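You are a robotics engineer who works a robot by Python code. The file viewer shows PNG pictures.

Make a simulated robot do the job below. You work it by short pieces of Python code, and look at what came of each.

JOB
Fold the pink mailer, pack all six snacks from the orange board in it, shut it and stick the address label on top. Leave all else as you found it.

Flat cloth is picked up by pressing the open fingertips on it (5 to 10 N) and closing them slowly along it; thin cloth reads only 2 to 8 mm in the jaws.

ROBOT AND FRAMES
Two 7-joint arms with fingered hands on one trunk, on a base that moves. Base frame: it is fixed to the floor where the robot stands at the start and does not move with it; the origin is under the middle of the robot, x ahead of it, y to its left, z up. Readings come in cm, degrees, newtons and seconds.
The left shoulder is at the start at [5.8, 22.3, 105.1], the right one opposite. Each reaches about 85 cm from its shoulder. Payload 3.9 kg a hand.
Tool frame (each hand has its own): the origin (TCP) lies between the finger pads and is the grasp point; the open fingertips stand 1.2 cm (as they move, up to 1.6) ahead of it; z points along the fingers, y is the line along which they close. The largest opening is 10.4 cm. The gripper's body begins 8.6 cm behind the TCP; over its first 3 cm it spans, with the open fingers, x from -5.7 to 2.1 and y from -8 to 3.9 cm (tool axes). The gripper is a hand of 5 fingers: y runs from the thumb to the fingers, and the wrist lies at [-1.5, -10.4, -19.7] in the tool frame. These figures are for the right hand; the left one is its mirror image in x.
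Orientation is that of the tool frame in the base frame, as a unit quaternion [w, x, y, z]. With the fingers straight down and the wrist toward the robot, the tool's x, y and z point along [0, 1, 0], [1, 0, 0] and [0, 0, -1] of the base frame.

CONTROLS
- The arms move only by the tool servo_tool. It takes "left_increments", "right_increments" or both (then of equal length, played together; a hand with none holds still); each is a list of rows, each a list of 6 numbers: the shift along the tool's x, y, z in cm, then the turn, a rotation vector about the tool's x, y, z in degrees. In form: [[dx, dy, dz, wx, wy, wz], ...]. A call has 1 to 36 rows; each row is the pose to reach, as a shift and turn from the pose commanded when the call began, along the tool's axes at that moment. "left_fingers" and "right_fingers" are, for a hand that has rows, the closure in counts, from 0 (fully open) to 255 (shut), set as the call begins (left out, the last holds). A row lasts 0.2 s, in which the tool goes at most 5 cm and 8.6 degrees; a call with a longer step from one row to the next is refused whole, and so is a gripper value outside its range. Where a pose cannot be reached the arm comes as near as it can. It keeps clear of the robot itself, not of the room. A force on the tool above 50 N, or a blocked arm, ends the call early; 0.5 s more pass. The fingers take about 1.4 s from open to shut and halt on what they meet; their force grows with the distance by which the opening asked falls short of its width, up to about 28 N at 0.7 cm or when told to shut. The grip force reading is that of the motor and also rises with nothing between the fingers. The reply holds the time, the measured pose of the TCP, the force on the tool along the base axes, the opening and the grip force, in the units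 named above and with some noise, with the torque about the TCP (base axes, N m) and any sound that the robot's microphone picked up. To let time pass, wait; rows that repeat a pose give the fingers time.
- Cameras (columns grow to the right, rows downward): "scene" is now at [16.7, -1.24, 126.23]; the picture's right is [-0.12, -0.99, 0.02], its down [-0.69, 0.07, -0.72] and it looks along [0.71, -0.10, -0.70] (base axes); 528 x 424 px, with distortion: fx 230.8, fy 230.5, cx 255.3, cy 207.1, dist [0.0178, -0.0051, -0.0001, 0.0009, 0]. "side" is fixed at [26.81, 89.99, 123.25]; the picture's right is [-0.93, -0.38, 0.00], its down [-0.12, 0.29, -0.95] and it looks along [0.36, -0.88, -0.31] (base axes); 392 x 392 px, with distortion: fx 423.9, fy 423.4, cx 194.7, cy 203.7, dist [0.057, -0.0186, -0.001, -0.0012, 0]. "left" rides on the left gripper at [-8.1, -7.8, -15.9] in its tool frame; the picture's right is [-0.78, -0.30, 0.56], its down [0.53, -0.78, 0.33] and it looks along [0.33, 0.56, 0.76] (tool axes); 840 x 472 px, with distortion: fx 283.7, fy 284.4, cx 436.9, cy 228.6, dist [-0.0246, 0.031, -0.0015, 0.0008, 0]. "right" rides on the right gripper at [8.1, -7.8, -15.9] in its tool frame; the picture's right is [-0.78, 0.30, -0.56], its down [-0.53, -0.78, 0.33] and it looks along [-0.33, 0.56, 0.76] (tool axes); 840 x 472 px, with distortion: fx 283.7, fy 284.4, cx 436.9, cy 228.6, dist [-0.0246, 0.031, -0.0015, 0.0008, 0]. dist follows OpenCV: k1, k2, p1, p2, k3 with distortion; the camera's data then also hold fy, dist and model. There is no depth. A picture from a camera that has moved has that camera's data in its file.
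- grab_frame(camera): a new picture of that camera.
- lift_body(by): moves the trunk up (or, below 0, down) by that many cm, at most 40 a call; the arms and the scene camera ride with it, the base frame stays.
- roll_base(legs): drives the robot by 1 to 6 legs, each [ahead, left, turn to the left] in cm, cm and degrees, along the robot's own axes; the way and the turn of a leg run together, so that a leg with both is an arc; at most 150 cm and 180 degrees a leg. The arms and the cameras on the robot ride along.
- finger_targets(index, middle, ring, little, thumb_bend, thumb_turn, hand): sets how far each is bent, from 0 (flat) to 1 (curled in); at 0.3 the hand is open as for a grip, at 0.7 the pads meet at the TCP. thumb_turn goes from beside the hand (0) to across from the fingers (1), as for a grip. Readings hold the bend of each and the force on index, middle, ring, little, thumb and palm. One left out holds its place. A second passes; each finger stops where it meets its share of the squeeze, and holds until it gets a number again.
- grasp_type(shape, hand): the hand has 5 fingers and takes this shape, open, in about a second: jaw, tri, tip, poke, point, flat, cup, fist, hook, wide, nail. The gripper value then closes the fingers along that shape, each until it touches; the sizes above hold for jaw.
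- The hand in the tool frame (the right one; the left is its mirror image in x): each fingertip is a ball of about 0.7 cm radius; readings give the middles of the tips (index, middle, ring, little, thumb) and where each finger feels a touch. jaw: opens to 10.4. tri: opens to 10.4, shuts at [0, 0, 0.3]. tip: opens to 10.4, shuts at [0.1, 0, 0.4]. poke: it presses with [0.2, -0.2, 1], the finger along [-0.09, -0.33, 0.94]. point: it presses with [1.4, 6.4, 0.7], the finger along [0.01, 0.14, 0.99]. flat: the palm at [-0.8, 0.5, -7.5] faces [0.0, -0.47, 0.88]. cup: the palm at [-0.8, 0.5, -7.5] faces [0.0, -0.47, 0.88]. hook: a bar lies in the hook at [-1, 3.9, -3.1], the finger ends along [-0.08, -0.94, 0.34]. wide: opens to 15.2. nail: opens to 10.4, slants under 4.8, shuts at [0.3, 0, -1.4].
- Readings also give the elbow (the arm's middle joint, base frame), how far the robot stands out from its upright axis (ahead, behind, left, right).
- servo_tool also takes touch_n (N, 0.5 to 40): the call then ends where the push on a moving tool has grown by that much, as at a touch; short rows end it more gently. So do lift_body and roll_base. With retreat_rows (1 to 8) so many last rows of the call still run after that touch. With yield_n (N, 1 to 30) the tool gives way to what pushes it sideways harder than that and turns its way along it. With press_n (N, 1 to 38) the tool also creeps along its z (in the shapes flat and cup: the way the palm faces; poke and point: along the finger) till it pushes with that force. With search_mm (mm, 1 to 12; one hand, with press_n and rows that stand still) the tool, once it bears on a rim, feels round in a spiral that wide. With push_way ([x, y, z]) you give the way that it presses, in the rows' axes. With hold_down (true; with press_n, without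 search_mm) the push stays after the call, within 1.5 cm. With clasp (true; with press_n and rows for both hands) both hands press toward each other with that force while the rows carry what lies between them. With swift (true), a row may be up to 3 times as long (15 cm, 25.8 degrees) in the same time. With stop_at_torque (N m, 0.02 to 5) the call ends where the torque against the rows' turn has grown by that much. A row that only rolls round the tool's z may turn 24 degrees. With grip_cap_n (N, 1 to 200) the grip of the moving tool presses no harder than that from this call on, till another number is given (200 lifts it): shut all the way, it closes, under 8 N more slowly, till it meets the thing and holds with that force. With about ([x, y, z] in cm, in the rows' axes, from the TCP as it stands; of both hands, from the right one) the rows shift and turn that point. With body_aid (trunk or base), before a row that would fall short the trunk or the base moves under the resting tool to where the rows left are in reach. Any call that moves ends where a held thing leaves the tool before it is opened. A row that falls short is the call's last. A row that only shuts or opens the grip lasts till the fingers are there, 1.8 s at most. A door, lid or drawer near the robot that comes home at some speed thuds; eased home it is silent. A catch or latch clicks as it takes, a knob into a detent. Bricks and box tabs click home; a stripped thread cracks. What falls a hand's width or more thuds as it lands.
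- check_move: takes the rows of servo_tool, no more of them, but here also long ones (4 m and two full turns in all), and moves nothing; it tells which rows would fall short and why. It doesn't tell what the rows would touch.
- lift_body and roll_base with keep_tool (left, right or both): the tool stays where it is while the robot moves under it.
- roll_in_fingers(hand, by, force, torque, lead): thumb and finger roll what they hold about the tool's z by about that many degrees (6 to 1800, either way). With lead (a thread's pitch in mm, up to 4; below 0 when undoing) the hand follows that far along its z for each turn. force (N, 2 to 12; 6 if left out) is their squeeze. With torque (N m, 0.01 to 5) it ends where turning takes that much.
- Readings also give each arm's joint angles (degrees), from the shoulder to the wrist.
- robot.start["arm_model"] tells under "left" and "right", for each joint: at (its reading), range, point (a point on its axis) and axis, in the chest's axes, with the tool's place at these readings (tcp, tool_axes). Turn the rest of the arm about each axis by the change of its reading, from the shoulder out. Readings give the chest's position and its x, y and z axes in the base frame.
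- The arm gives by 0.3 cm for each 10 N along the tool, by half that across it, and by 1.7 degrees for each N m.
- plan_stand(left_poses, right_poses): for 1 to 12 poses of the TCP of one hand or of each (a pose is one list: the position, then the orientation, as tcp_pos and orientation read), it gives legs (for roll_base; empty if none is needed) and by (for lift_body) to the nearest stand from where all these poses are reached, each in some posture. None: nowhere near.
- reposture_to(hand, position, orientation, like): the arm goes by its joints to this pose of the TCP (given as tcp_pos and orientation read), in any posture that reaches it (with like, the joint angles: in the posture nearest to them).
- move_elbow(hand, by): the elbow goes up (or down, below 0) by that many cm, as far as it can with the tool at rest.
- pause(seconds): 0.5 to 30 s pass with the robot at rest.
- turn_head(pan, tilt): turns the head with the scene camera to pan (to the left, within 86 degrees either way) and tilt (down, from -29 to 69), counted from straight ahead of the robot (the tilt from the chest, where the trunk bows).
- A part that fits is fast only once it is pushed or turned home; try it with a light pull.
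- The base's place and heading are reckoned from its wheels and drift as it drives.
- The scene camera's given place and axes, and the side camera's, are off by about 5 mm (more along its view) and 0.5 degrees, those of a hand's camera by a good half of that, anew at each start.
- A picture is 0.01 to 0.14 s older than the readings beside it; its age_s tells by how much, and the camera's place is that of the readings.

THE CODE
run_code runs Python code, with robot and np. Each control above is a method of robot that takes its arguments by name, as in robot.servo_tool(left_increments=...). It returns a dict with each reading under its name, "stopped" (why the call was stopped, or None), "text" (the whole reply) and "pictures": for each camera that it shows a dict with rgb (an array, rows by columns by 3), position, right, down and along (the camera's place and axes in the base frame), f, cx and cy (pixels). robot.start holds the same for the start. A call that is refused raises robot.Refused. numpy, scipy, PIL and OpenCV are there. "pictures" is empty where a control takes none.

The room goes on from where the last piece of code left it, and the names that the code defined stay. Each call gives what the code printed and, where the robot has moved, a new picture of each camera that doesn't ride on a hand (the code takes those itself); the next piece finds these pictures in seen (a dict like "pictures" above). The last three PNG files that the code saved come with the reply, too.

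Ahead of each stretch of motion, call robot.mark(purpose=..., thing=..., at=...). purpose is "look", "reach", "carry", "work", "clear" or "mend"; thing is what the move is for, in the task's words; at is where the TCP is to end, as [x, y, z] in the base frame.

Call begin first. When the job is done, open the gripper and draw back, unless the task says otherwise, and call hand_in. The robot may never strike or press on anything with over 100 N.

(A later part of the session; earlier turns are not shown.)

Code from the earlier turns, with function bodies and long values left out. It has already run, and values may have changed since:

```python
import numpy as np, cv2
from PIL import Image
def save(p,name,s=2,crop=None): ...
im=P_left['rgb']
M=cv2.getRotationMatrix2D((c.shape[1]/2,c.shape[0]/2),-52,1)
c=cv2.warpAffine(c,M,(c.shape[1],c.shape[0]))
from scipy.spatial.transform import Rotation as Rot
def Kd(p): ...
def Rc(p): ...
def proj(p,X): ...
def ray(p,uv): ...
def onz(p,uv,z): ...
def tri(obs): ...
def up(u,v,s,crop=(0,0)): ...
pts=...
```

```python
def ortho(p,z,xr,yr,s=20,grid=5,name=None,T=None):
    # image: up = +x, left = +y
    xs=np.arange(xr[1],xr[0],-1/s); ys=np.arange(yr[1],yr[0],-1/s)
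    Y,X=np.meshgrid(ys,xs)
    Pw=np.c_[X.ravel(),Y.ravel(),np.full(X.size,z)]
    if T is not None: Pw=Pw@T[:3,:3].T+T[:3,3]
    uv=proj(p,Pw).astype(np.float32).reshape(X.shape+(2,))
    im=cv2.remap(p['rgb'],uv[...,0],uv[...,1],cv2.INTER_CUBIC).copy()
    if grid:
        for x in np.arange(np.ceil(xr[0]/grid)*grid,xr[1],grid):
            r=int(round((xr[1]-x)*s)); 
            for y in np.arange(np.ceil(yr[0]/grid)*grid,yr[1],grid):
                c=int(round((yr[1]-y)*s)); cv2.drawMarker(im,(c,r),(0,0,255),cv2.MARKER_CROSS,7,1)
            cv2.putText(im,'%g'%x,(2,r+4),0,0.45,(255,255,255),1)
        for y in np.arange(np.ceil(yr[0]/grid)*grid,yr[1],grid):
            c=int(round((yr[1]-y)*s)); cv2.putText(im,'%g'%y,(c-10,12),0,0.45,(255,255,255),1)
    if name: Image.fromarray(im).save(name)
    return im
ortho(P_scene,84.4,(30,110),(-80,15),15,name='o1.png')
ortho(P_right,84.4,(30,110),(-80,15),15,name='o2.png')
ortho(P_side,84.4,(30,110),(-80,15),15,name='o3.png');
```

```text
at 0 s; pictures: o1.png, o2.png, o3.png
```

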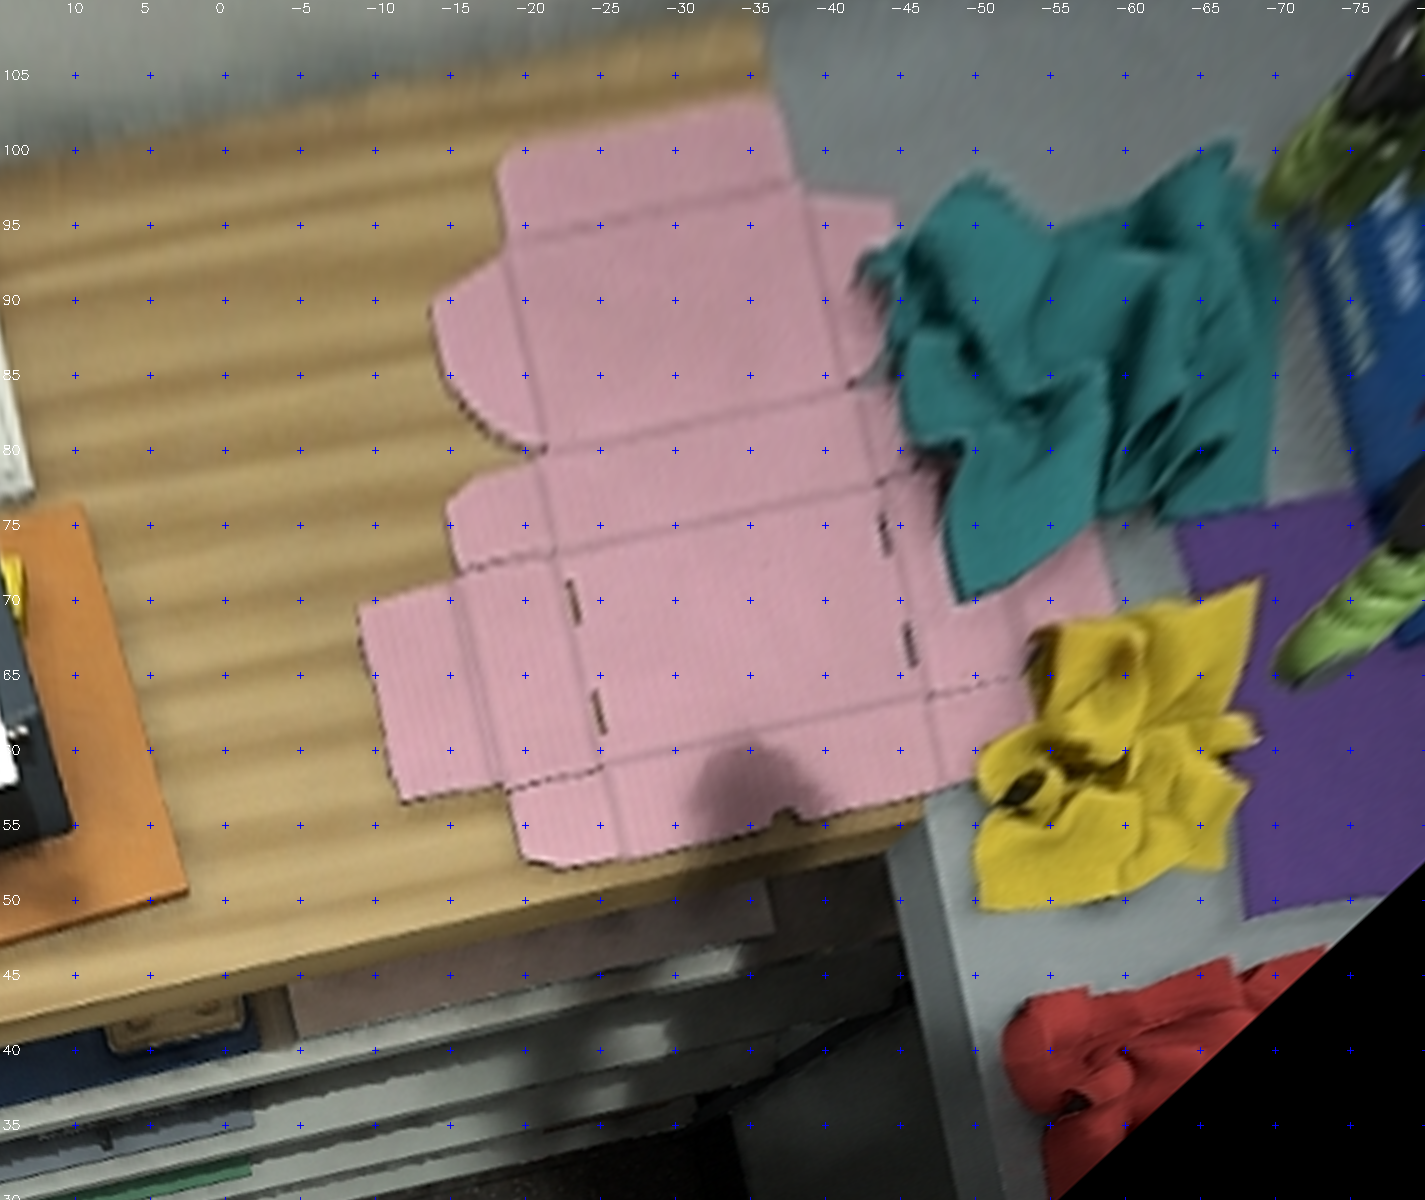

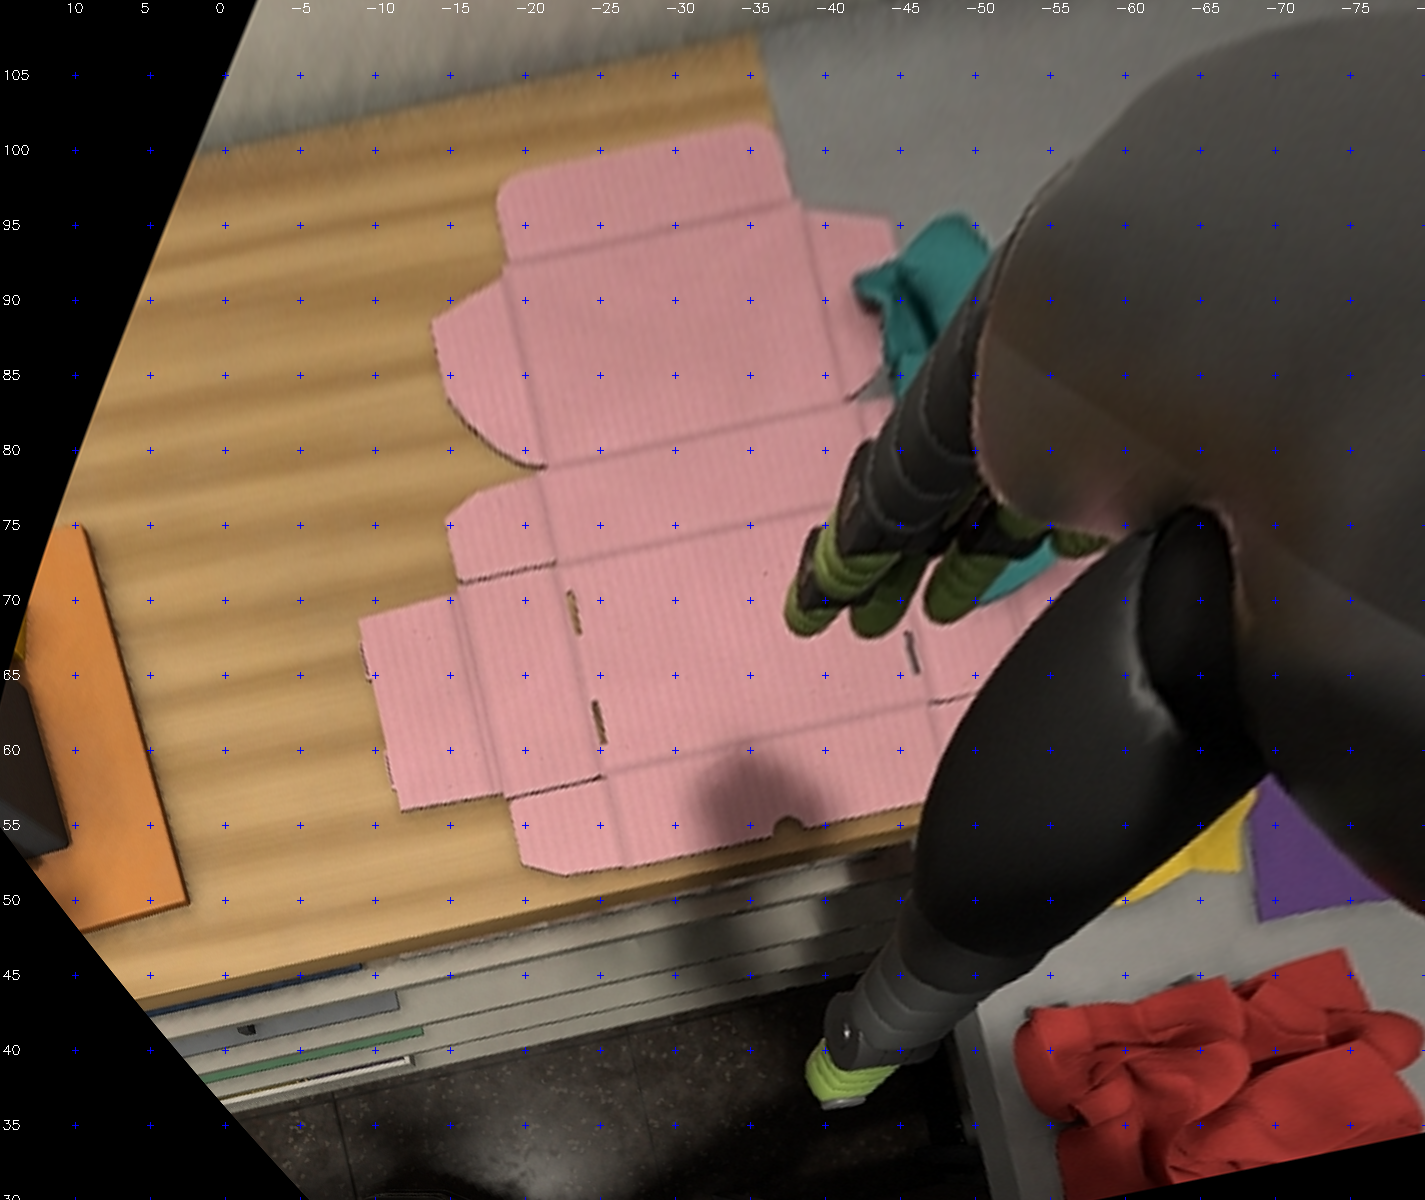

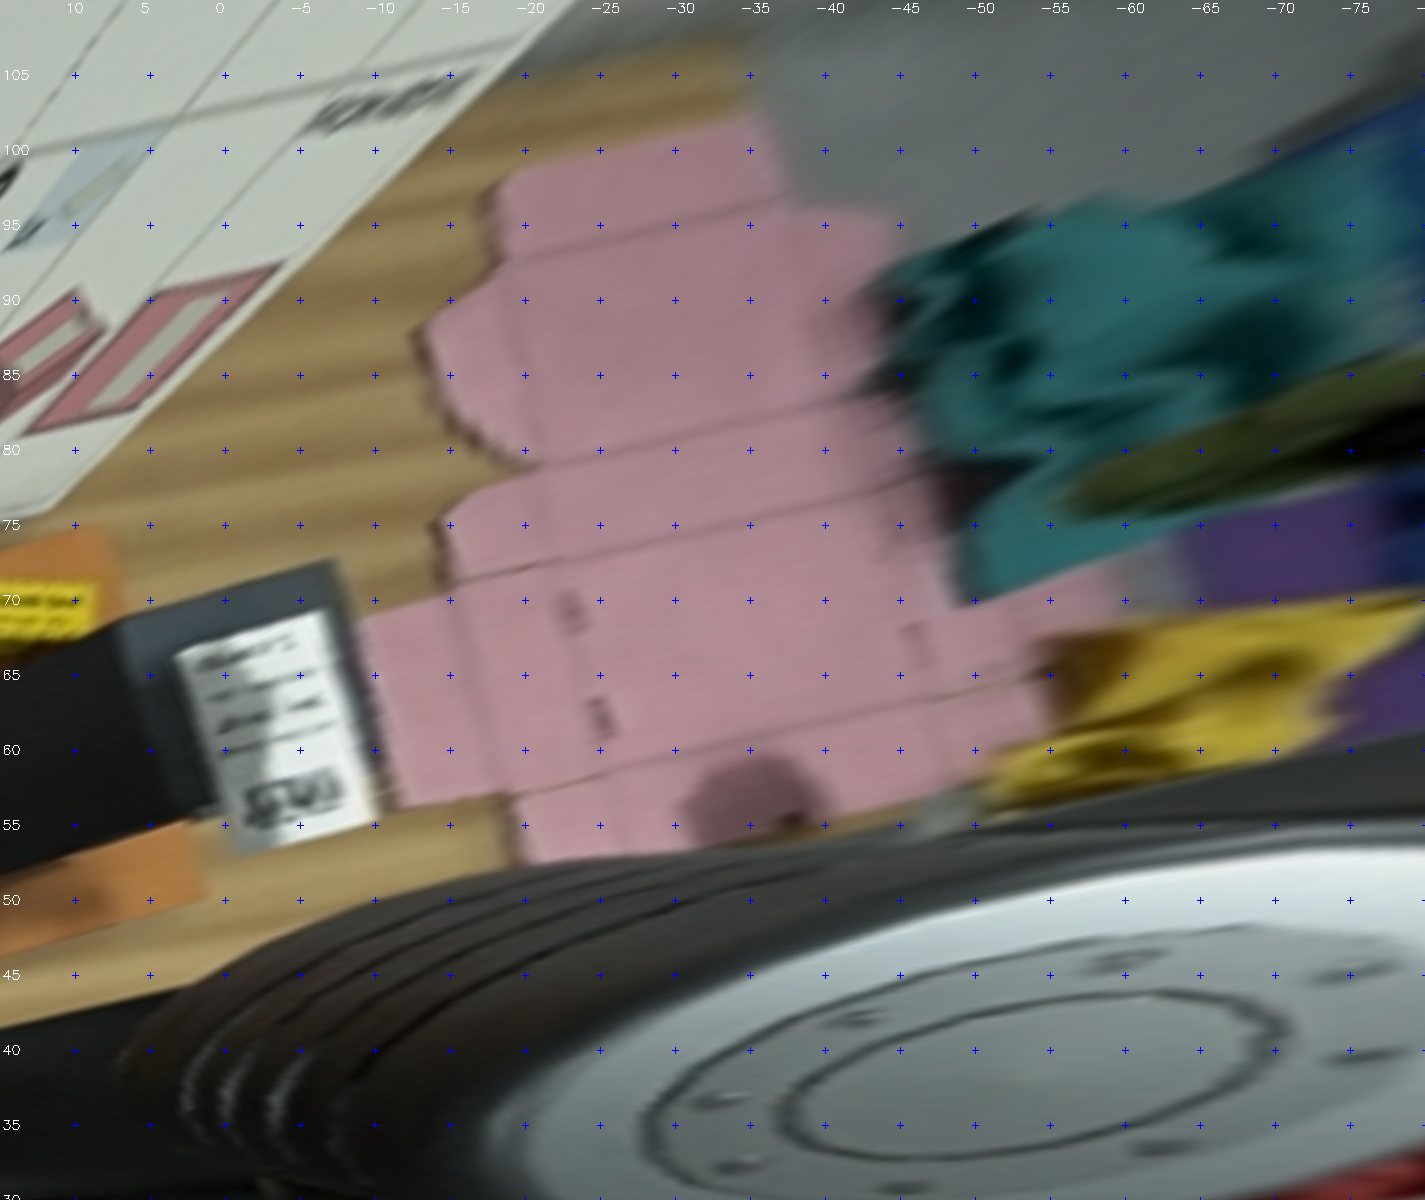

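```python
th=np.radians(12.9)
def Tz(a,t=(0,0,0)):
    T=np.eye(4);T[:3,:3]=Rot.from_euler('z',a).as_matrix();T[:3,3]=t;return T
TB=Tz(th)
def toB(X): return (np.array(X)-TB[:3,3])@TB[:3,:3]
def frB(X): return np.array(X)@TB[:3,:3].T+TB[:3,3]
def br(p,g=0.5):
    q=dict(p); q['rgb']=(255*(p['rgb']/255.)**g).astype(np.uint8); return q
save(br(P_scene),'a.png',3)
save(br(P_right),'b.png',2)
save(br(P_left),'c.png',2)
for k,o in {'base_front':[(P_scene,up(750,1208,3))]}.items():
    for z in (20,25,30,35): print(z,onz(P_scene,up(750,1208,3),z),onz(P_right,up(358,860,2),z),onz(P_right,up(150,697,2),z),onz(P_left,up(1318,870,2),z),onz(P_left,up(1520,775,2),z))
```

```text
20 [[27.22 -2.74 20.  ]] [[ 15.31 -21.16  20.  ]] [[25.06  6.78 20.  ]] [[21.24 15.66 20.  ]] [[25.17 -7.6  20.  ]]
25 [[26.73 -2.67 25.  ]] [[ 16.17 -21.13  25.  ]] [[25.46  5.51 25.  ]] [[22.06 15.25 25.  ]] [[25.79 -6.86 25.  ]]
30 [[26.23 -2.6  30.  ]] [[ 17.02 -21.09  30.  ]] [[25.86  4.23 30.  ]] [[22.88 14.84 30.  ]] [[26.41 -6.12 30.  ]]
35 [[25.74 -2.53 35.  ]] [[ 17.88 -21.06  35.  ]] [[26.26  2.96 35.  ]] [[23.69 14.43 35.  ]] [[27.04 -5.37 35.  ]]
at 0 s; pictures: a.png, b.png, c.png
```

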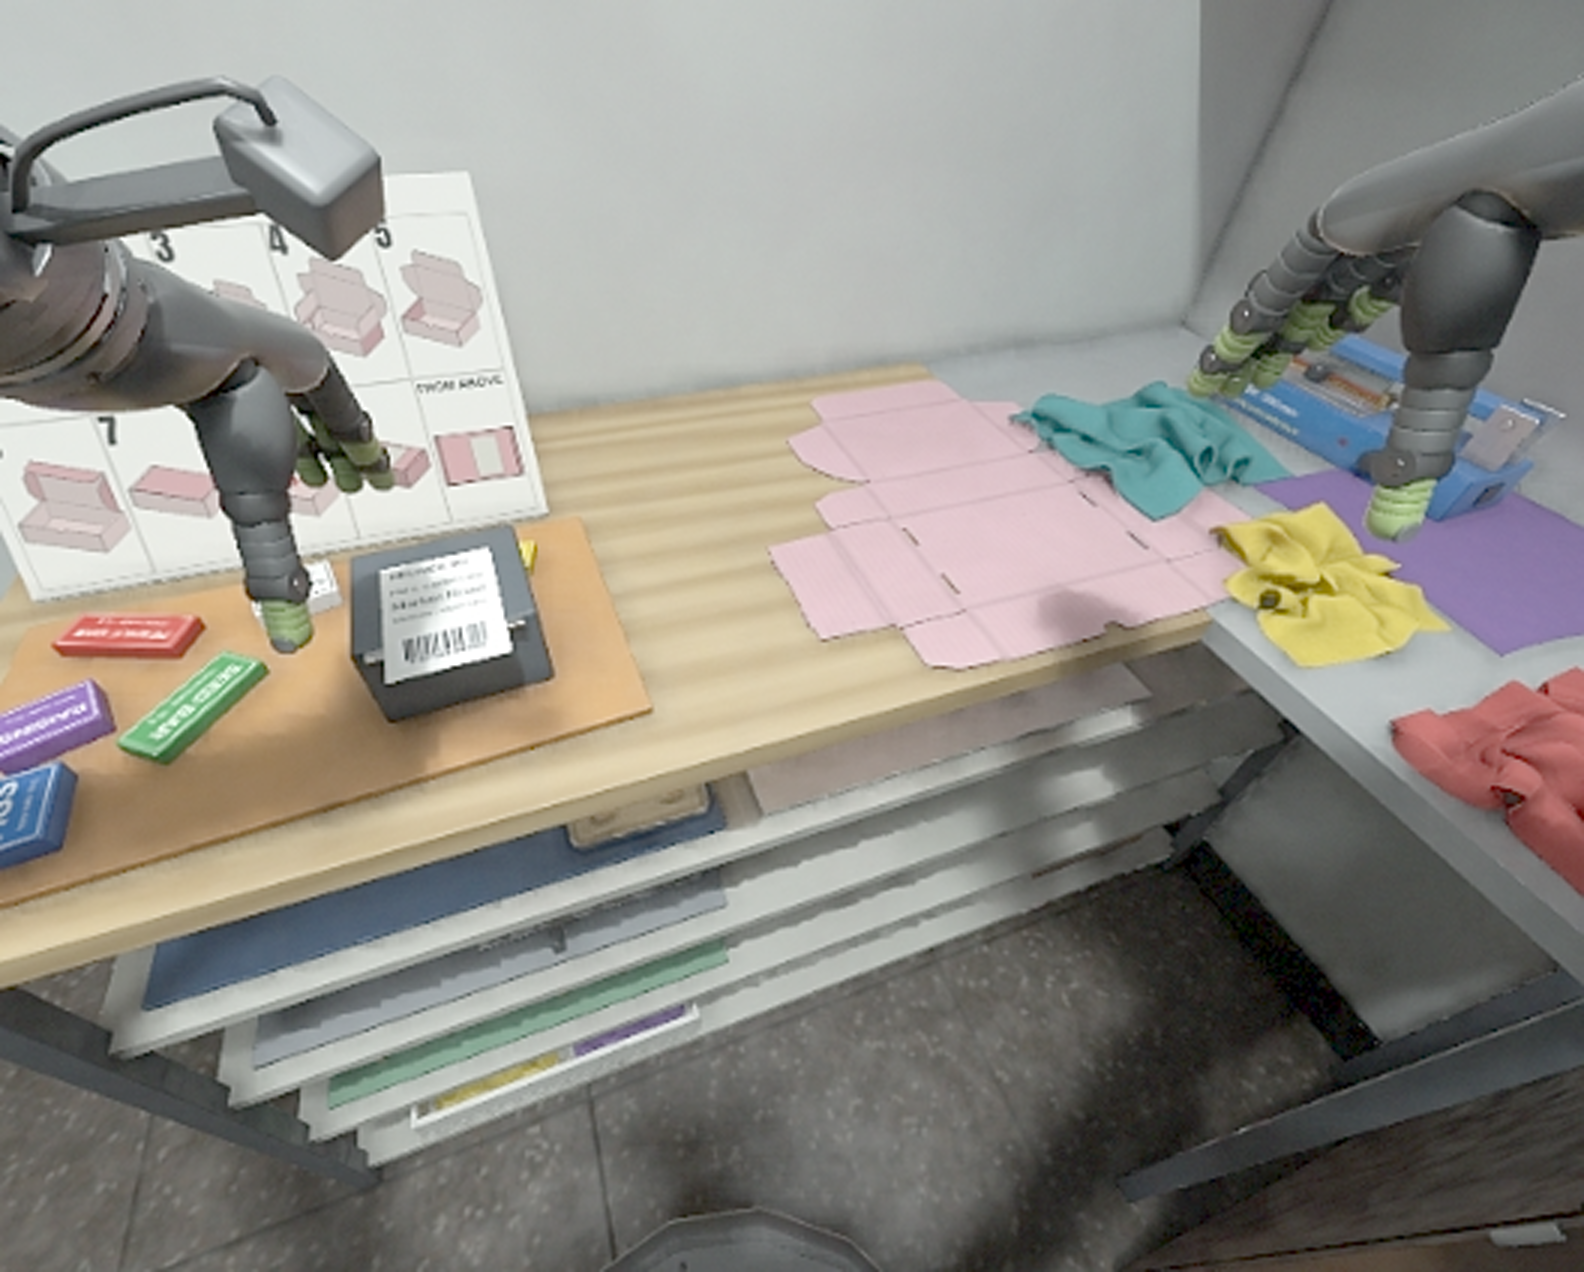

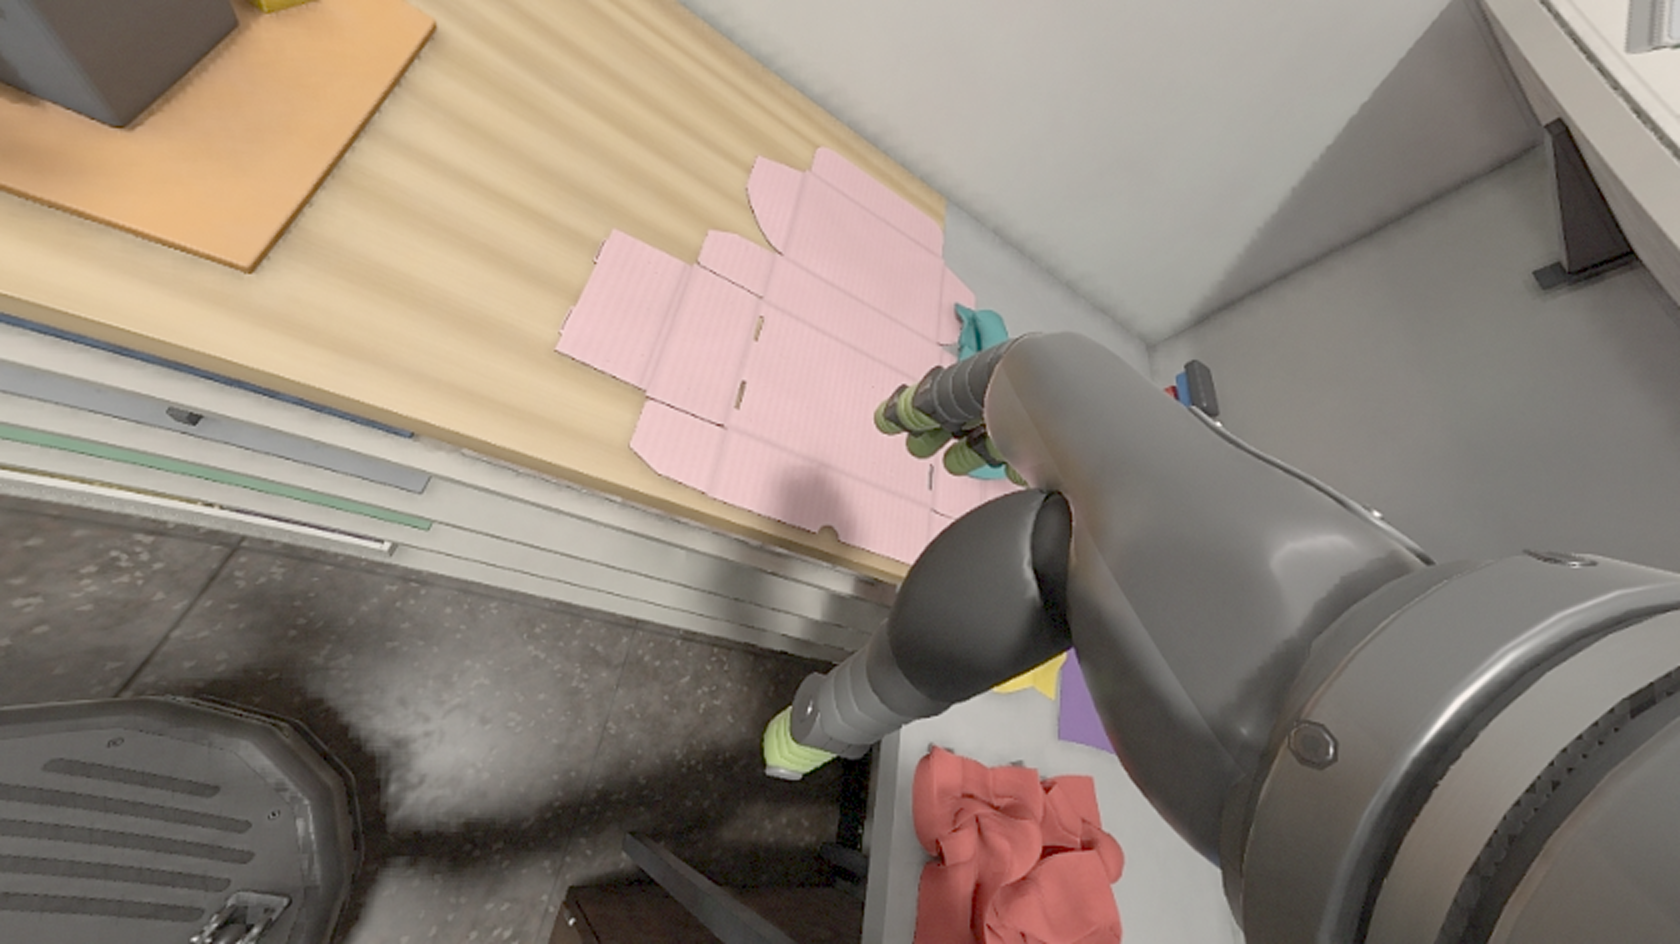

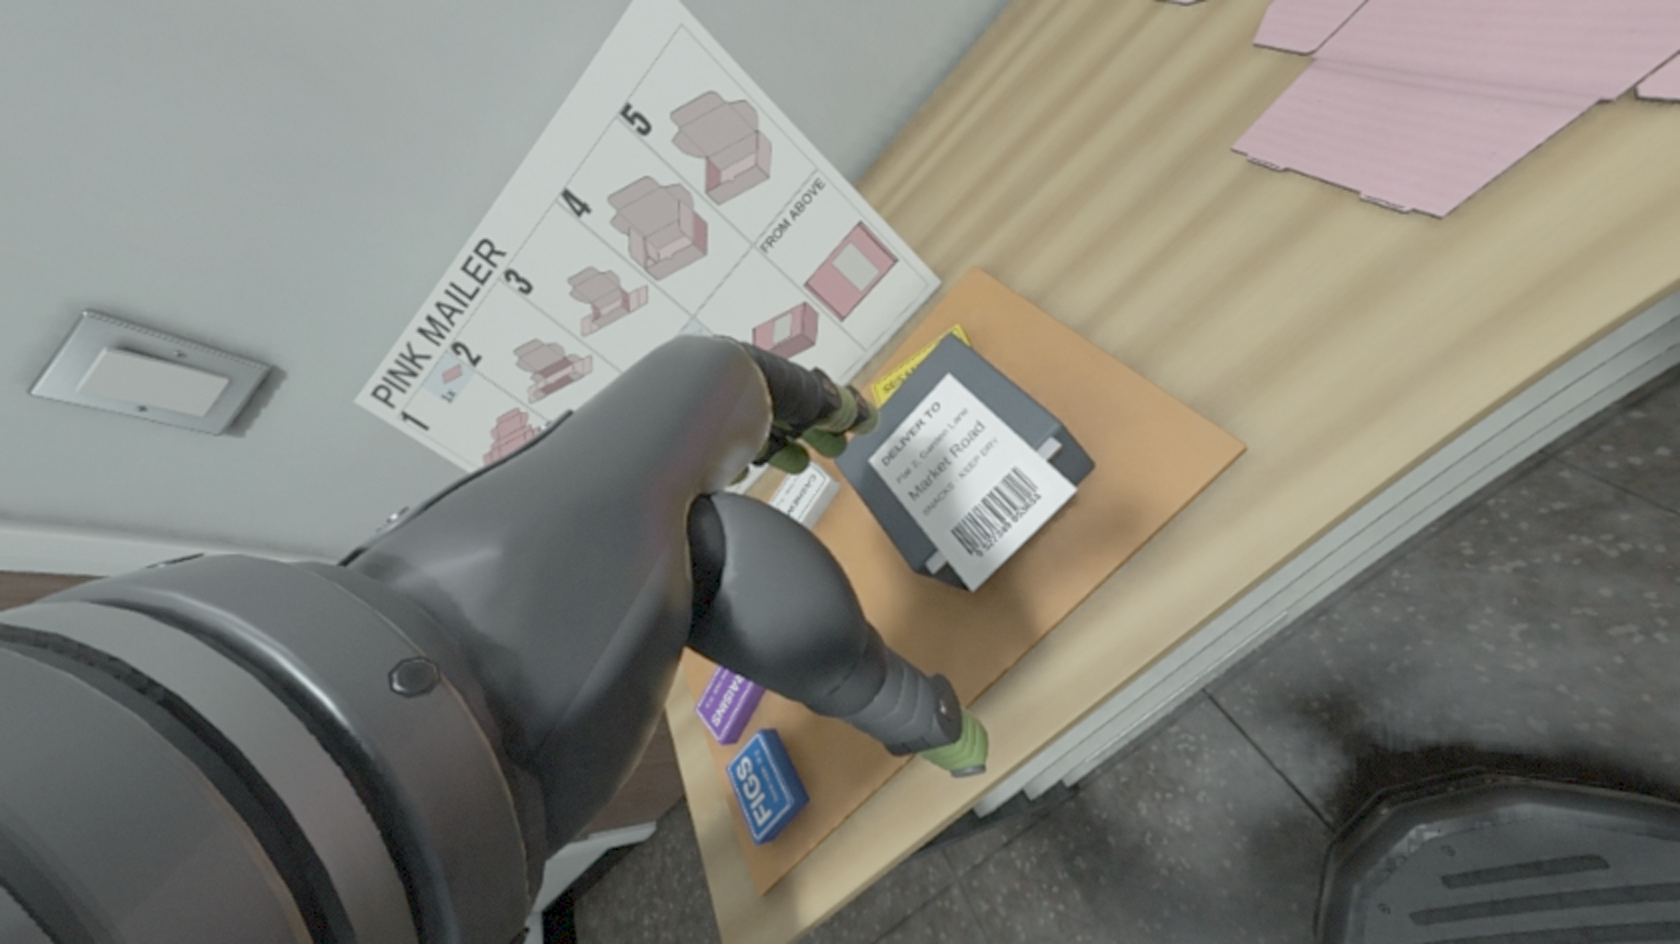

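```python
X,e=tri([(P_scene,up(1125,1192,3)),(P_right,up(625,838,2))]);print('leg',X,toB(X),e)
print('leg on floor',toB(onz(P_scene,up(1125,1192,3),0)),toB(onz(P_right,up(625,838,2),0)))
print('cab floor',toB(onz(P_scene,up(1140,1268,3),0)),toB(onz(P_right,up(575,888,2),0)),toB(onz(P_right,up(552,940,2),0)))
X,e=tri([(P_scene,up(697,1016,3)),(P_right,up(391,548,2))]);print('tray',X,toB(X),e)
X,e=tri([(P_scene,up(724,825,3)),(P_right,up(413,435,2))]);print('blue',X,toB(X),e)
print('grey edge',toB(onz(P_scene,up(1215,622,3),84.3)),toB(onz(P_scene,up(1580,900,3),84.3)),toB(onz(P_right,up(895,900,2),84.3)))
AM=robot.start['arm_model']
def fk_chest(h,q):
    m=AM[h];T=np.eye(4);pts=[];axes=[]
    for i in range(7):
        a=np.array(m['axis'][i]);a/=np.linalg.norm(a);p=np.array(m['point'][i])
        pts.append(T[:3,:3]@p+T[:3,3]);axes.append(T[:3,:3]@a)
        R=Rot.from_rotvec(a*np.radians(q[i]-m['at'][i])).as_matrix()
        Ti=np.eye(4);Ti[:3,:3]=R;Ti[:3,3]=p-R@p
        T=T@Ti
    R0=np.array(m['tool_axes']).T;u,s,v=np.linalg.svd(R0);R0=u@v
    return T[:3,:3]@np.array(m['tcp'])+T[:3,3],T[:3,:3]@R0,np.array(pts),np.array(axes)
r=robot.start
Cp=np.array(r['chest position']);CR=np.array(r['chest axes']).T
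for h in ('left','right'):
    p,R,pts,ax=fk_chest(h,r[h+'_joint angles']);print(CR@p+Cp,r[h+'_tcp_pos']);print(pts@CR.T+Cp)
    p,R,pts,ax=fk_chest(h,np.zeros(7));print(p,R);print(pts,ax)
```

```text
leg [ 23.91 -54.96   3.53] [ 11.04 -58.91   3.53] [2.2, 2.1]
leg on floor [[ 11.48 -60.04   0.  ]] [[  9.95 -60.21   0.  ]]
cab floor [[  4.44 -56.45   0.  ]] [[  2.76 -54.25   0.  ]] [[ -3.85 -53.21  -0.  ]]
tray [49.84  1.98 12.04] [49.03 -9.2  12.04] [2.1, 2.8]
blue [52.16 -2.99 62.7 ] [ 50.18 -14.56  62.7 ] [1.4, 2.3]
grey edge [[ 43.39 -57.74  84.3 ]] [[ 16.46 -59.84  84.3 ]] [[ 18.92 -59.32  84.3 ]]
[ 45.47  15.36 105.17] [45.57, 15.36, 104.97]
[[  5.83  15.31 105.16]
 [  5.83  22.26 105.16]
 [ 13.51  28.39 105.44]
 [ 32.34  41.48 107.4 ]
 [ 34.42  33.95 113.45]
 [ 35.01  16.87 124.88]
 [ 38.32  16.87 120.5 ]]
[  0.41  20.82 -85.02] [[ 0.   0.8 -0.6]
 [ 1.  -0.  -0. ]
 [-0.  -0.6 -0.8]]
[[  3.82  15.42   0.03]
 [  3.82  22.37   0.03]
 [  3.84  22.36  -9.81]
 [  5.87  22.35 -32.73]
 [  3.88  22.34 -42.41]
 [  3.91  22.33 -62.98]
 [  3.92  22.33 -68.47]] [[-0. -1.  0.]
 [ 1. -0.  0.]
 [-0.  0.  1.]
 [-0. -1.  0.]
 [-0.  0.  1.]
 [-0. -1.  0.]
 [-0.  0.  1.]]
[ 41.44 -28.55 111.29] [41.62, -28.65, 111.14]
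[[  5.83 -15.4  105.16]
 [  5.83 -22.35 105.15]
 [ 10.81 -30.79 105.92]
 [ 23.37 -49.79 109.31]
 [ 26.71 -44.31 116.83]
 [ 30.99 -30.05 131.01]
 [ 34.3  -30.05 126.62]]
[  0.42 -20.8  -84.99] [[-0.   0.8 -0.6]
 [ 1.  -0.  -0. ]
 [-0.  -0.6 -0.8]]
[[  3.82 -15.29   0.05]
 [  3.82 -22.24   0.05]
 [  3.84 -22.24  -9.78]
 [  5.87 -22.26 -32.71]
 [  3.89 -22.27 -42.39]
 [  3.92 -22.28 -62.95]
 [  3.93 -22.29 -68.45]] [[-0. -1.  0.]
 [-1.  0. -0.]
 [ 0. -0. -1.]
 [-0. -1.  0.]
 [ 0. -0. -1.]
 [ 0. -1.  0.]
 [ 0. -0. -1.]]
at 0 s; pictures: none, as the robot has not moved
```

```python
X,e=tri([(P_side,up(742,236,4)),(P_right,up(1605,255,2))]);print('bracket',toB(X),e)
X,e=tri([(P_side,up(703,181,4)),(P_right,up(1555,122,2))]);print('bracket tip',toB(X),e)
X,e=tri([(P_side,up(598,615,4)),(P_right,up(1150,345,2)),(P_scene,up(1185,322,3))]);print('corner',toB(X),e)
X,e=tri([(P_side,up(503,962,4)),(P_left,up(941,283,2)),(P_scene,up(548,512,3))]);print('poster BR',toB(X),e)
X,e=tri([(P_side,up(212,503,4)),(P_scene,up(469,171,3))]);print('poster TR',toB(X),e)
X,e=tri([(P_side,up(692,866,4)),(P_scene,up(513,526,3))]);print('disp top BR',toB(X),e)
X,e=tri([(P_side,up(655,945,4)),(P_scene,up(351,558,3))]);print('disp top BL',toB(X),e)
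X,e=tri([(P_side,up(880,1093,4)),(P_scene,up(391,722,3))]);print('disp bot FL',toB(X),e)
X,e=tri([(P_right,up(122,128,2)),(P_scene,up(553,680,3))]);print('disp bot FR',toB(X),e)
RD=np.array([[0,1,0],[1,0,0],[0,0,-1.]]).T
def ori(yaw=0,pitch=0,roll=0):
    # yaw: about up; pitch>0: fingers tilt forward; roll: about the hand's forward line (+ = fingers tilt to the hand's left)
    return Rot.from_euler('ZXY',[yaw,roll,-pitch],degrees=True).as_matrix()@RD
def ik(h,p,R,q0,it=60,w0=0.0,qn=None):
    m=AM[h];lo,hi=np.array(m['range']).T;q=np.array(q0,float)
    for k in range(it):
        pp,RR,pts,ax=fk_chest(h,q)
        e=np.r_[p-pp,20*Rot.from_matrix(R@RR.T).as_rotvec()]
        if np.linalg.norm(e)<0.02 and k>3: break
        J=np.vstack([np.cross(ax,pp-pts).T,20*ax.T])
        mid=(lo+hi)/2;hr=(hi-lo)/2
        g=-0.05*((q-mid)/hr)**7
        act=np.ones(7)
        for _ in range(3):
            Ja=J*act
            Jp=Ja.T@np.linalg.inv(Ja@Ja.T+1.0*np.eye(6))
            dq=Jp@e+act*((np.eye(7)-Jp@Ja)@g)
            bad=((q>=hi-1e-6)&(dq>0))|((q<=lo+1e-6)&(dq<0))
            if not bad.any(): break
            act=act*(~bad)
        dq=np.degrees(dq);n=np.abs(dq).max()
        if n>15:dq*=15/n
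        q=np.clip(q+dq,lo,hi)
    pp,RR,pts,ax=fk_chest(h,q)
    return q,np.linalg.norm(p-pp),np.degrees(np.linalg.norm(Rot.from_matrix(R@RR.T).as_rotvec())),pts
Z0=84.2
def test(h,pB,RB,stand,q0=None):
    C=np.array([stand[0]+2.06,stand[1],105.76+stand[2]])
    q,ep,er,pts=ik(h,CR.T@(np.array(pB)+[0,0,Z0]-C),CR.T@RB,robot.start[h+'_joint angles'] if q0 is None else q0,it=100)
    W=pts@CR.T+C
    return q,ep,er,W[3]-[0,0,Z0],W[5]-[0,0,Z0]
poses=[('R drag start','right',(58.5,-50,1),ori(60)),('R drag end','right',(52,-37,1),ori(60)),('R hold over','right',(47,-37,1),ori(70)),
('L front lift','left',(31,-22,-4),ori(-45)),('L front top','left',(40,-22,3),ori(-45)),
('L front lift0','left',(29,-30,-4),ori(0)),
('L hold','left',(45,-28,1),ori(-45)),('R lid','right',(66,-59,0),ori(90)),('R lid up','right',(50,-59,12),ori(90)),
('R side','right',(33,-58,-4),ori(30)),('R side top','right',(47,-52,10),ori(90)),('R side pinch','right',(47,-45.5,3),ori(90)),
('L side','left',(33,-11,-4),ori(-30)),('L side top','left',(47,-17,10),ori(-90)),('L side pinch','left',(47,-24,3),ori(-90)),]
for st in [(-3,-20,0),(-3,-20,12),(-3,-20,20)]:
    print(st)
    for n,h,p,R in poses:
        q,ep,er,el,wr=test(h,p,R,st);print('  %-14s'%n,np.round(q),round(ep,1),round(er,1),np.round(el),np.round(wr))
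```

```text
bracket [  80.85 -105.69  126.83] [5.0, 19.2]
bracket tip [ 80.79 -85.22 129.63] [0.4, 1.8]
corner [  98.4  -106.34   83.98] [0.7, 0.5, 1.2]
poster BR [76.73 -5.34 84.65] [1.4, 4.3, 3.0]
poster TR [ 91.61  -5.18 110.83] [2.6, 2.5]
disp top BR [64.85 -1.95 92.4 ] [1.4, 1.3]
disp top BL [64.14  9.68 92.65] [1.6, 1.4]
disp bot FL [53.52  9.16 85.53] [1.9, 1.7]
disp bot FR [54.21 -2.35 85.41] [1.5, 0.5]
(-3, -20, 0)
  R drag start   [ 135.   48. -147.  100.  -96.   17. -172.] 3.4 24.6 [ 22. -66.  33.] [ 45. -52.  18.]
  R drag end     [ 120.   52. -118.  107.  -95.   38. -172.] 1.0 14.4 [ 23. -67.  28.] [ 43. -45.  21.]
  R hold over    [ 141.   43. -147.  119.  -92.   17. -172.] 2.2 14.5 [ 23. -64.  36.] [ 38. -44.  19.]
  L front lift   [ 72.  26. -77. 136.  41. -86.  55.] 0.0 0.0 [30. 15.  8.] [ 25. -14.  16.]
  L front top    [ 81.  25. -67. 121.  57. -84.  42.] 0.0 0.0 [32. 15. 12.] [ 34. -14.  23.]
  L front lift0  [  90.   -6.  -95.  120.   48. -112.  120.] 0.0 0.0 [35. -3. 16.] [ 19. -28.  16.]
  L hold         [ 83.  15. -71. 104.  54. -78.  38.] 0.0 0.0 [34.  9. 12.] [ 39. -20.  21.]
  R lid          [  97.   27. -147.    2. -164.  -92. -114.] 3.2 17.3 [ 32. -56.  18.] [ 59. -71.  17.]
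  R lid up       [  68.   47.  -11.  104.  -90.  115. -172.] 14.2 52.3 [ 23. -66.  11.] [ 39. -58.  36.]
  R side         [  -8.  138.  -35.  127. -109.  -17. -150.] 0.0 0.0 [ 11. -65.  43.] [ 25. -65.  16.]
  R side top     [  59.   34.    1.  110.  -96.  115. -172.] 11.4 48.7 [ 25. -61.   5.] [ 38. -56.  32.]
  R side pinch   [ 143.   53. -147.  124. -111.   24. -172.] 6.0 33.5 [ 19. -68.  34.] [ 35. -47.  19.]
  L side         [ 66.  47. -69. 144.  41. -86.  57.] 0.0 0.0 [23. 25.  8.] [25. -4. 16.]
  L side top     [ 86.  25. -53.  90.  95. -88. -28.] 0.0 0.0 [33. 15. 15.] [49. -7. 30.]
  L side pinch   [ 82.  17. -61.  87.  88. -79. -27.] 0.0 0.0 [33. 11. 12.] [ 49. -14.  23.]
(-3, -20, 12)
  R drag start   [ 118.   45. -147.   91. -103.    5. -172.] 2.7 20.5 [ 26. -65.  39.] [ 46. -54.  19.]
  R drag end     [ 121.   35. -147.  100.  -92.    6. -172.] 1.1 8.1 [ 29. -60.  41.] [ 44. -45.  20.]
  R hold over    [ 122.   40. -147.  109. -102.    8. -172.] 1.4 9.6 [ 27. -63.  41.] [ 40. -45.  20.]
  L front lift   [ 59.  29. -88. 126.  22. -72.  52.] 0.0 0.0 [25. 17. 14.] [ 25. -14.  16.]
  L front top    [ 69.  28. -76. 117.  41. -72.  41.] 0.0 0.0 [29. 16. 18.] [ 34. -14.  23.]
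  L front lift0  [  69.   -2. -103.  112.   24. -107.  112.] 0.0 0.0 [31. -1. 16.] [ 19. -28.  16.]
  L hold         [ 72.  16. -79. 100.  42. -66.  38.] 0.0 0.0 [31. 10. 18.] [ 39. -20.  21.]
  R lid          [  96.   26. -147.   17. -164.  -81. -118.] 9.0 14.6 [ 32. -56.  29.] [ 60. -66.  22.]
  R lid up       [ 133.   66. -147.  114. -130.   21. -172.] 8.3 45.7 [ 16. -72.  39.] [ 37. -56.  25.]
  R side         [   6.   98.  -39.  119. -112.   12. -172.] 0.0 0.1 [  5. -75.  36.] [ 25. -65.  16.]
  R side top     [ 134.   60. -147.  121. -123.   24. -172.] 6.9 37.0 [ 18. -70.  41.] [ 36. -51.  26.]
  R side pinch   [ 123.   52. -147.  114. -127.   11. -172.] 4.6 27.3 [ 23. -67.  40.] [ 37. -50.  20.]
  L side         [ 52.  48. -80. 133.  19. -70.  57.] 0.0 0.0 [19. 25. 16.] [25. -4. 16.]
  L side top     [ 75.  28. -60.  92.  89. -76. -34.] 0.0 0.0 [30. 16. 22.] [49. -7. 30.]
  L side pinch   [ 73.  19. -69.  84.  83. -67. -34.] 0.0 0.0 [31. 11. 19.] [ 49. -14.  23.]
(-3, -20, 20)
  R drag start   [  98.   34. -147.   52. -164.  -41. -107.] 0.6 5.6 [ 30. -60.  39.] [ 54. -61.  19.]
  R drag end     [ 107.   32. -147.   84. -164.  -11. -103.] 0.3 3.1 [ 31. -59.  43.] [ 47. -47.  20.]
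  R hold over    [ 110.   36. -147.  100. -107.    1. -172.] 1.0 7.4 [ 30. -61.  44.] [ 41. -46.  20.]
  L front lift   [ 52.  29. -92. 116.  13. -61.  52.] 0.0 0.0 [23. 17. 19.] [ 25. -14.  16.]
  L front top    [ 62.  28. -82. 111.  33. -62.  40.] 0.0 0.0 [27. 16. 23.] [ 34. -14.  23.]
  L front lift0  [  60.   -0. -107.  102.   13.  -98.  109.] 0.0 0.0 [28.  0. 20.] [ 19. -28.  16.]
  L hold         [ 65.  16. -84.  92.  36. -56.  38.] 0.0 0.0 [30.  9. 23.] [ 39. -20.  21.]
  R lid          [  89.   26. -147.   17. -164.  -75. -122.] 9.4 12.2 [ 32. -55.  34.] [ 59. -65.  22.]
  R lid up       [  86.   32. -147.    2. -164. -107. -120.] 2.9 14.3 [ 30. -59.  33.] [ 55. -75.  27.]
  R side         [  51.   85.  -90.  108. -128.    9. -164.] 0.0 0.1 [  6. -75.  37.] [ 25. -65.  16.]
  R side top     [ 118.   61. -147.  111. -137.    7. -172.] 5.7 32.3 [ 19. -70.  45.] [ 36. -55.  25.]
  R side pinch   [ 103.   44. -147.   77. -164.  -42. -135.] 2.5 16.3 [ 27. -64.  41.] [ 46. -59.  18.]
  L side         [ 45.  46. -84. 122.   9. -60.  59.] 0.0 0.0 [17. 24. 21.] [25. -4. 16.]
  L side top     [ 69.  28. -66.  89.  86. -68. -40.] 0.0 0.0 [29. 16. 27.] [49. -7. 30.]
  L side pinch   [ 68.  18. -74.  77.  83. -59. -41.] 0.0 0.0 [30. 10. 25.] [ 49. -14.  23.]
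at 0 s; pictures: none, as the robot has not moved
```

```python
qm=[80,35,-65,110,60,-80,30]
for st in [(-3,-20,0),(-3,-20,12),(-3,-20,20)]:
    print(st)
    for n,h,p,R in poses:
        if h=='left': continue
        q,ep,er,el,wr=test(h,p,R,st,qm);print('  %-14s'%n,np.round(q),round(ep,1),round(er,1),np.round(el),np.round(wr))
def quat(R):
    x,y,z,w=Rot.from_matrix(R).as_quat();return [float(w),float(x),float(y),float(z)]
def mat(q): return Rot.from_quat([q[1],q[2],q[3],q[0]]).as_matrix()
r=robot.check_move(left_increments=[[0,0,1,0,0,0]]);print(r['text'])
```

```text
(-3, -20, 0)
  R drag start   [ 81.  47. -56.  67.  97. -77. -46.] 0.0 0.0 [ 25. -65.  14.] [ 55. -60.  21.]
  R drag end     [ 78.  47. -59.  95.  87. -70. -18.] 0.0 0.0 [ 25. -65.  13.] [ 48. -47.  21.]
  R hold over    [ 75.  52. -58. 103.  93. -71. -25.] 0.0 0.0 [ 23. -67.  13.] [ 45. -47.  21.]
  R lid          [  99.   24.  -58.    2.   92.  -99. -109.] 5.4 4.9 [ 33. -54.  22.] [ 61. -67.  21.]
  R lid up       [  93.   53.  -52.   59.  108. -110.  -75.] 0.0 0.0 [ 24. -68.  20.] [ 51. -69.  32.]
  R side         [ 55. 106. -64. 127.  95. -32. -10.] 0.0 0.0 [ -2. -74.  27.] [ 25. -65.  16.]
  R side top     [  85.   57.  -51.   80.  112. -100.  -61.] 0.0 0.0 [ 22. -69.  17.] [ 49. -62.  30.]
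  R side pinch   [ 78.  55. -54.  89. 109. -87. -57.] 0.0 0.0 [ 22. -68.  14.] [ 48. -56.  23.]
(-3, -20, 12)
  R drag start   [ 71.  45. -59.  62.  97. -65. -55.] 0.0 0.0 [ 25. -64.  22.] [ 55. -60.  21.]
  R drag end     [ 67.  46. -65.  91.  83. -57. -25.] 0.0 0.0 [ 24. -65.  21.] [ 48. -47.  21.]
  R hold over    [ 65.  51. -65.  99.  88. -58. -32.] 0.0 0.0 [ 21. -67.  21.] [ 45. -47.  21.]
  R lid          [  88.   24.  -59.    4.   97.  -90. -114.] 6.2 5.4 [ 33. -54.  28.] [ 60. -66.  22.]
  R lid up       [ 79.  56. -55.  63. 109. -97. -82.] 0.0 0.0 [ 22. -69.  27.] [ 51. -69.  32.]
  R side         [ 41.  95. -71. 119.  72. -17.   1.] 0.0 0.0 [  3. -75.  34.] [ 25. -65.  16.]
  R side top     [ 72.  60. -55.  82. 110. -87. -71.] 0.0 0.0 [ 19. -70.  26.] [ 48. -62.  30.]
  R side pinch   [ 67.  54. -60.  86. 105. -75. -67.] 0.0 0.0 [ 21. -68.  23.] [ 49. -56.  23.]
(-3, -20, 20)
  R drag start   [ 66.  40. -61.  53. 100. -59. -64.] 0.0 0.0 [ 25. -62.  27.] [ 55. -60.  21.]
  R drag end     [ 62.  43. -69.  83.  83. -48. -31.] 0.0 0.0 [ 23. -63.  26.] [ 48. -47.  21.]
  R hold over    [ 60.  48. -70.  91.  87. -49. -39.] 0.0 0.0 [ 21. -65.  27.] [ 45. -47.  21.]
  R lid          [  80.   23.  -60.    5.  101.  -82. -117.] 7.4 7.2 [ 32. -54.  32.] [ 59. -65.  22.]
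  R lid up       [ 71.  55. -57.  60. 109. -89. -89.] 0.0 0.0 [ 21. -68.  32.] [ 51. -69.  32.]
  R side         [ 38.  85. -77. 108.  55. -10.  12.] 0.0 0.1 [  6. -75.  37.] [ 25. -64.  16.]
  R side top     [ 65.  58. -59.  79. 109. -79. -78.] 0.0 0.0 [ 19. -69.  31.] [ 49. -62.  30.]
  R side pinch   [ 61.  51. -64.  79. 104. -68. -75.] 0.0 0.0 [ 21. -67.  28.] [ 48. -56.  23.]
every row is in reach
left fingertips at the last pose, as now bent (base frame): [[51.3, 14.8, 103.7], [51.4, 16.5, 103.6], [51.5, 18.2, 104.0], [51.2, 19.7, 105.9], [39.6, 15.4, 103.8]]
at 0 s; pictures: scene, side
```

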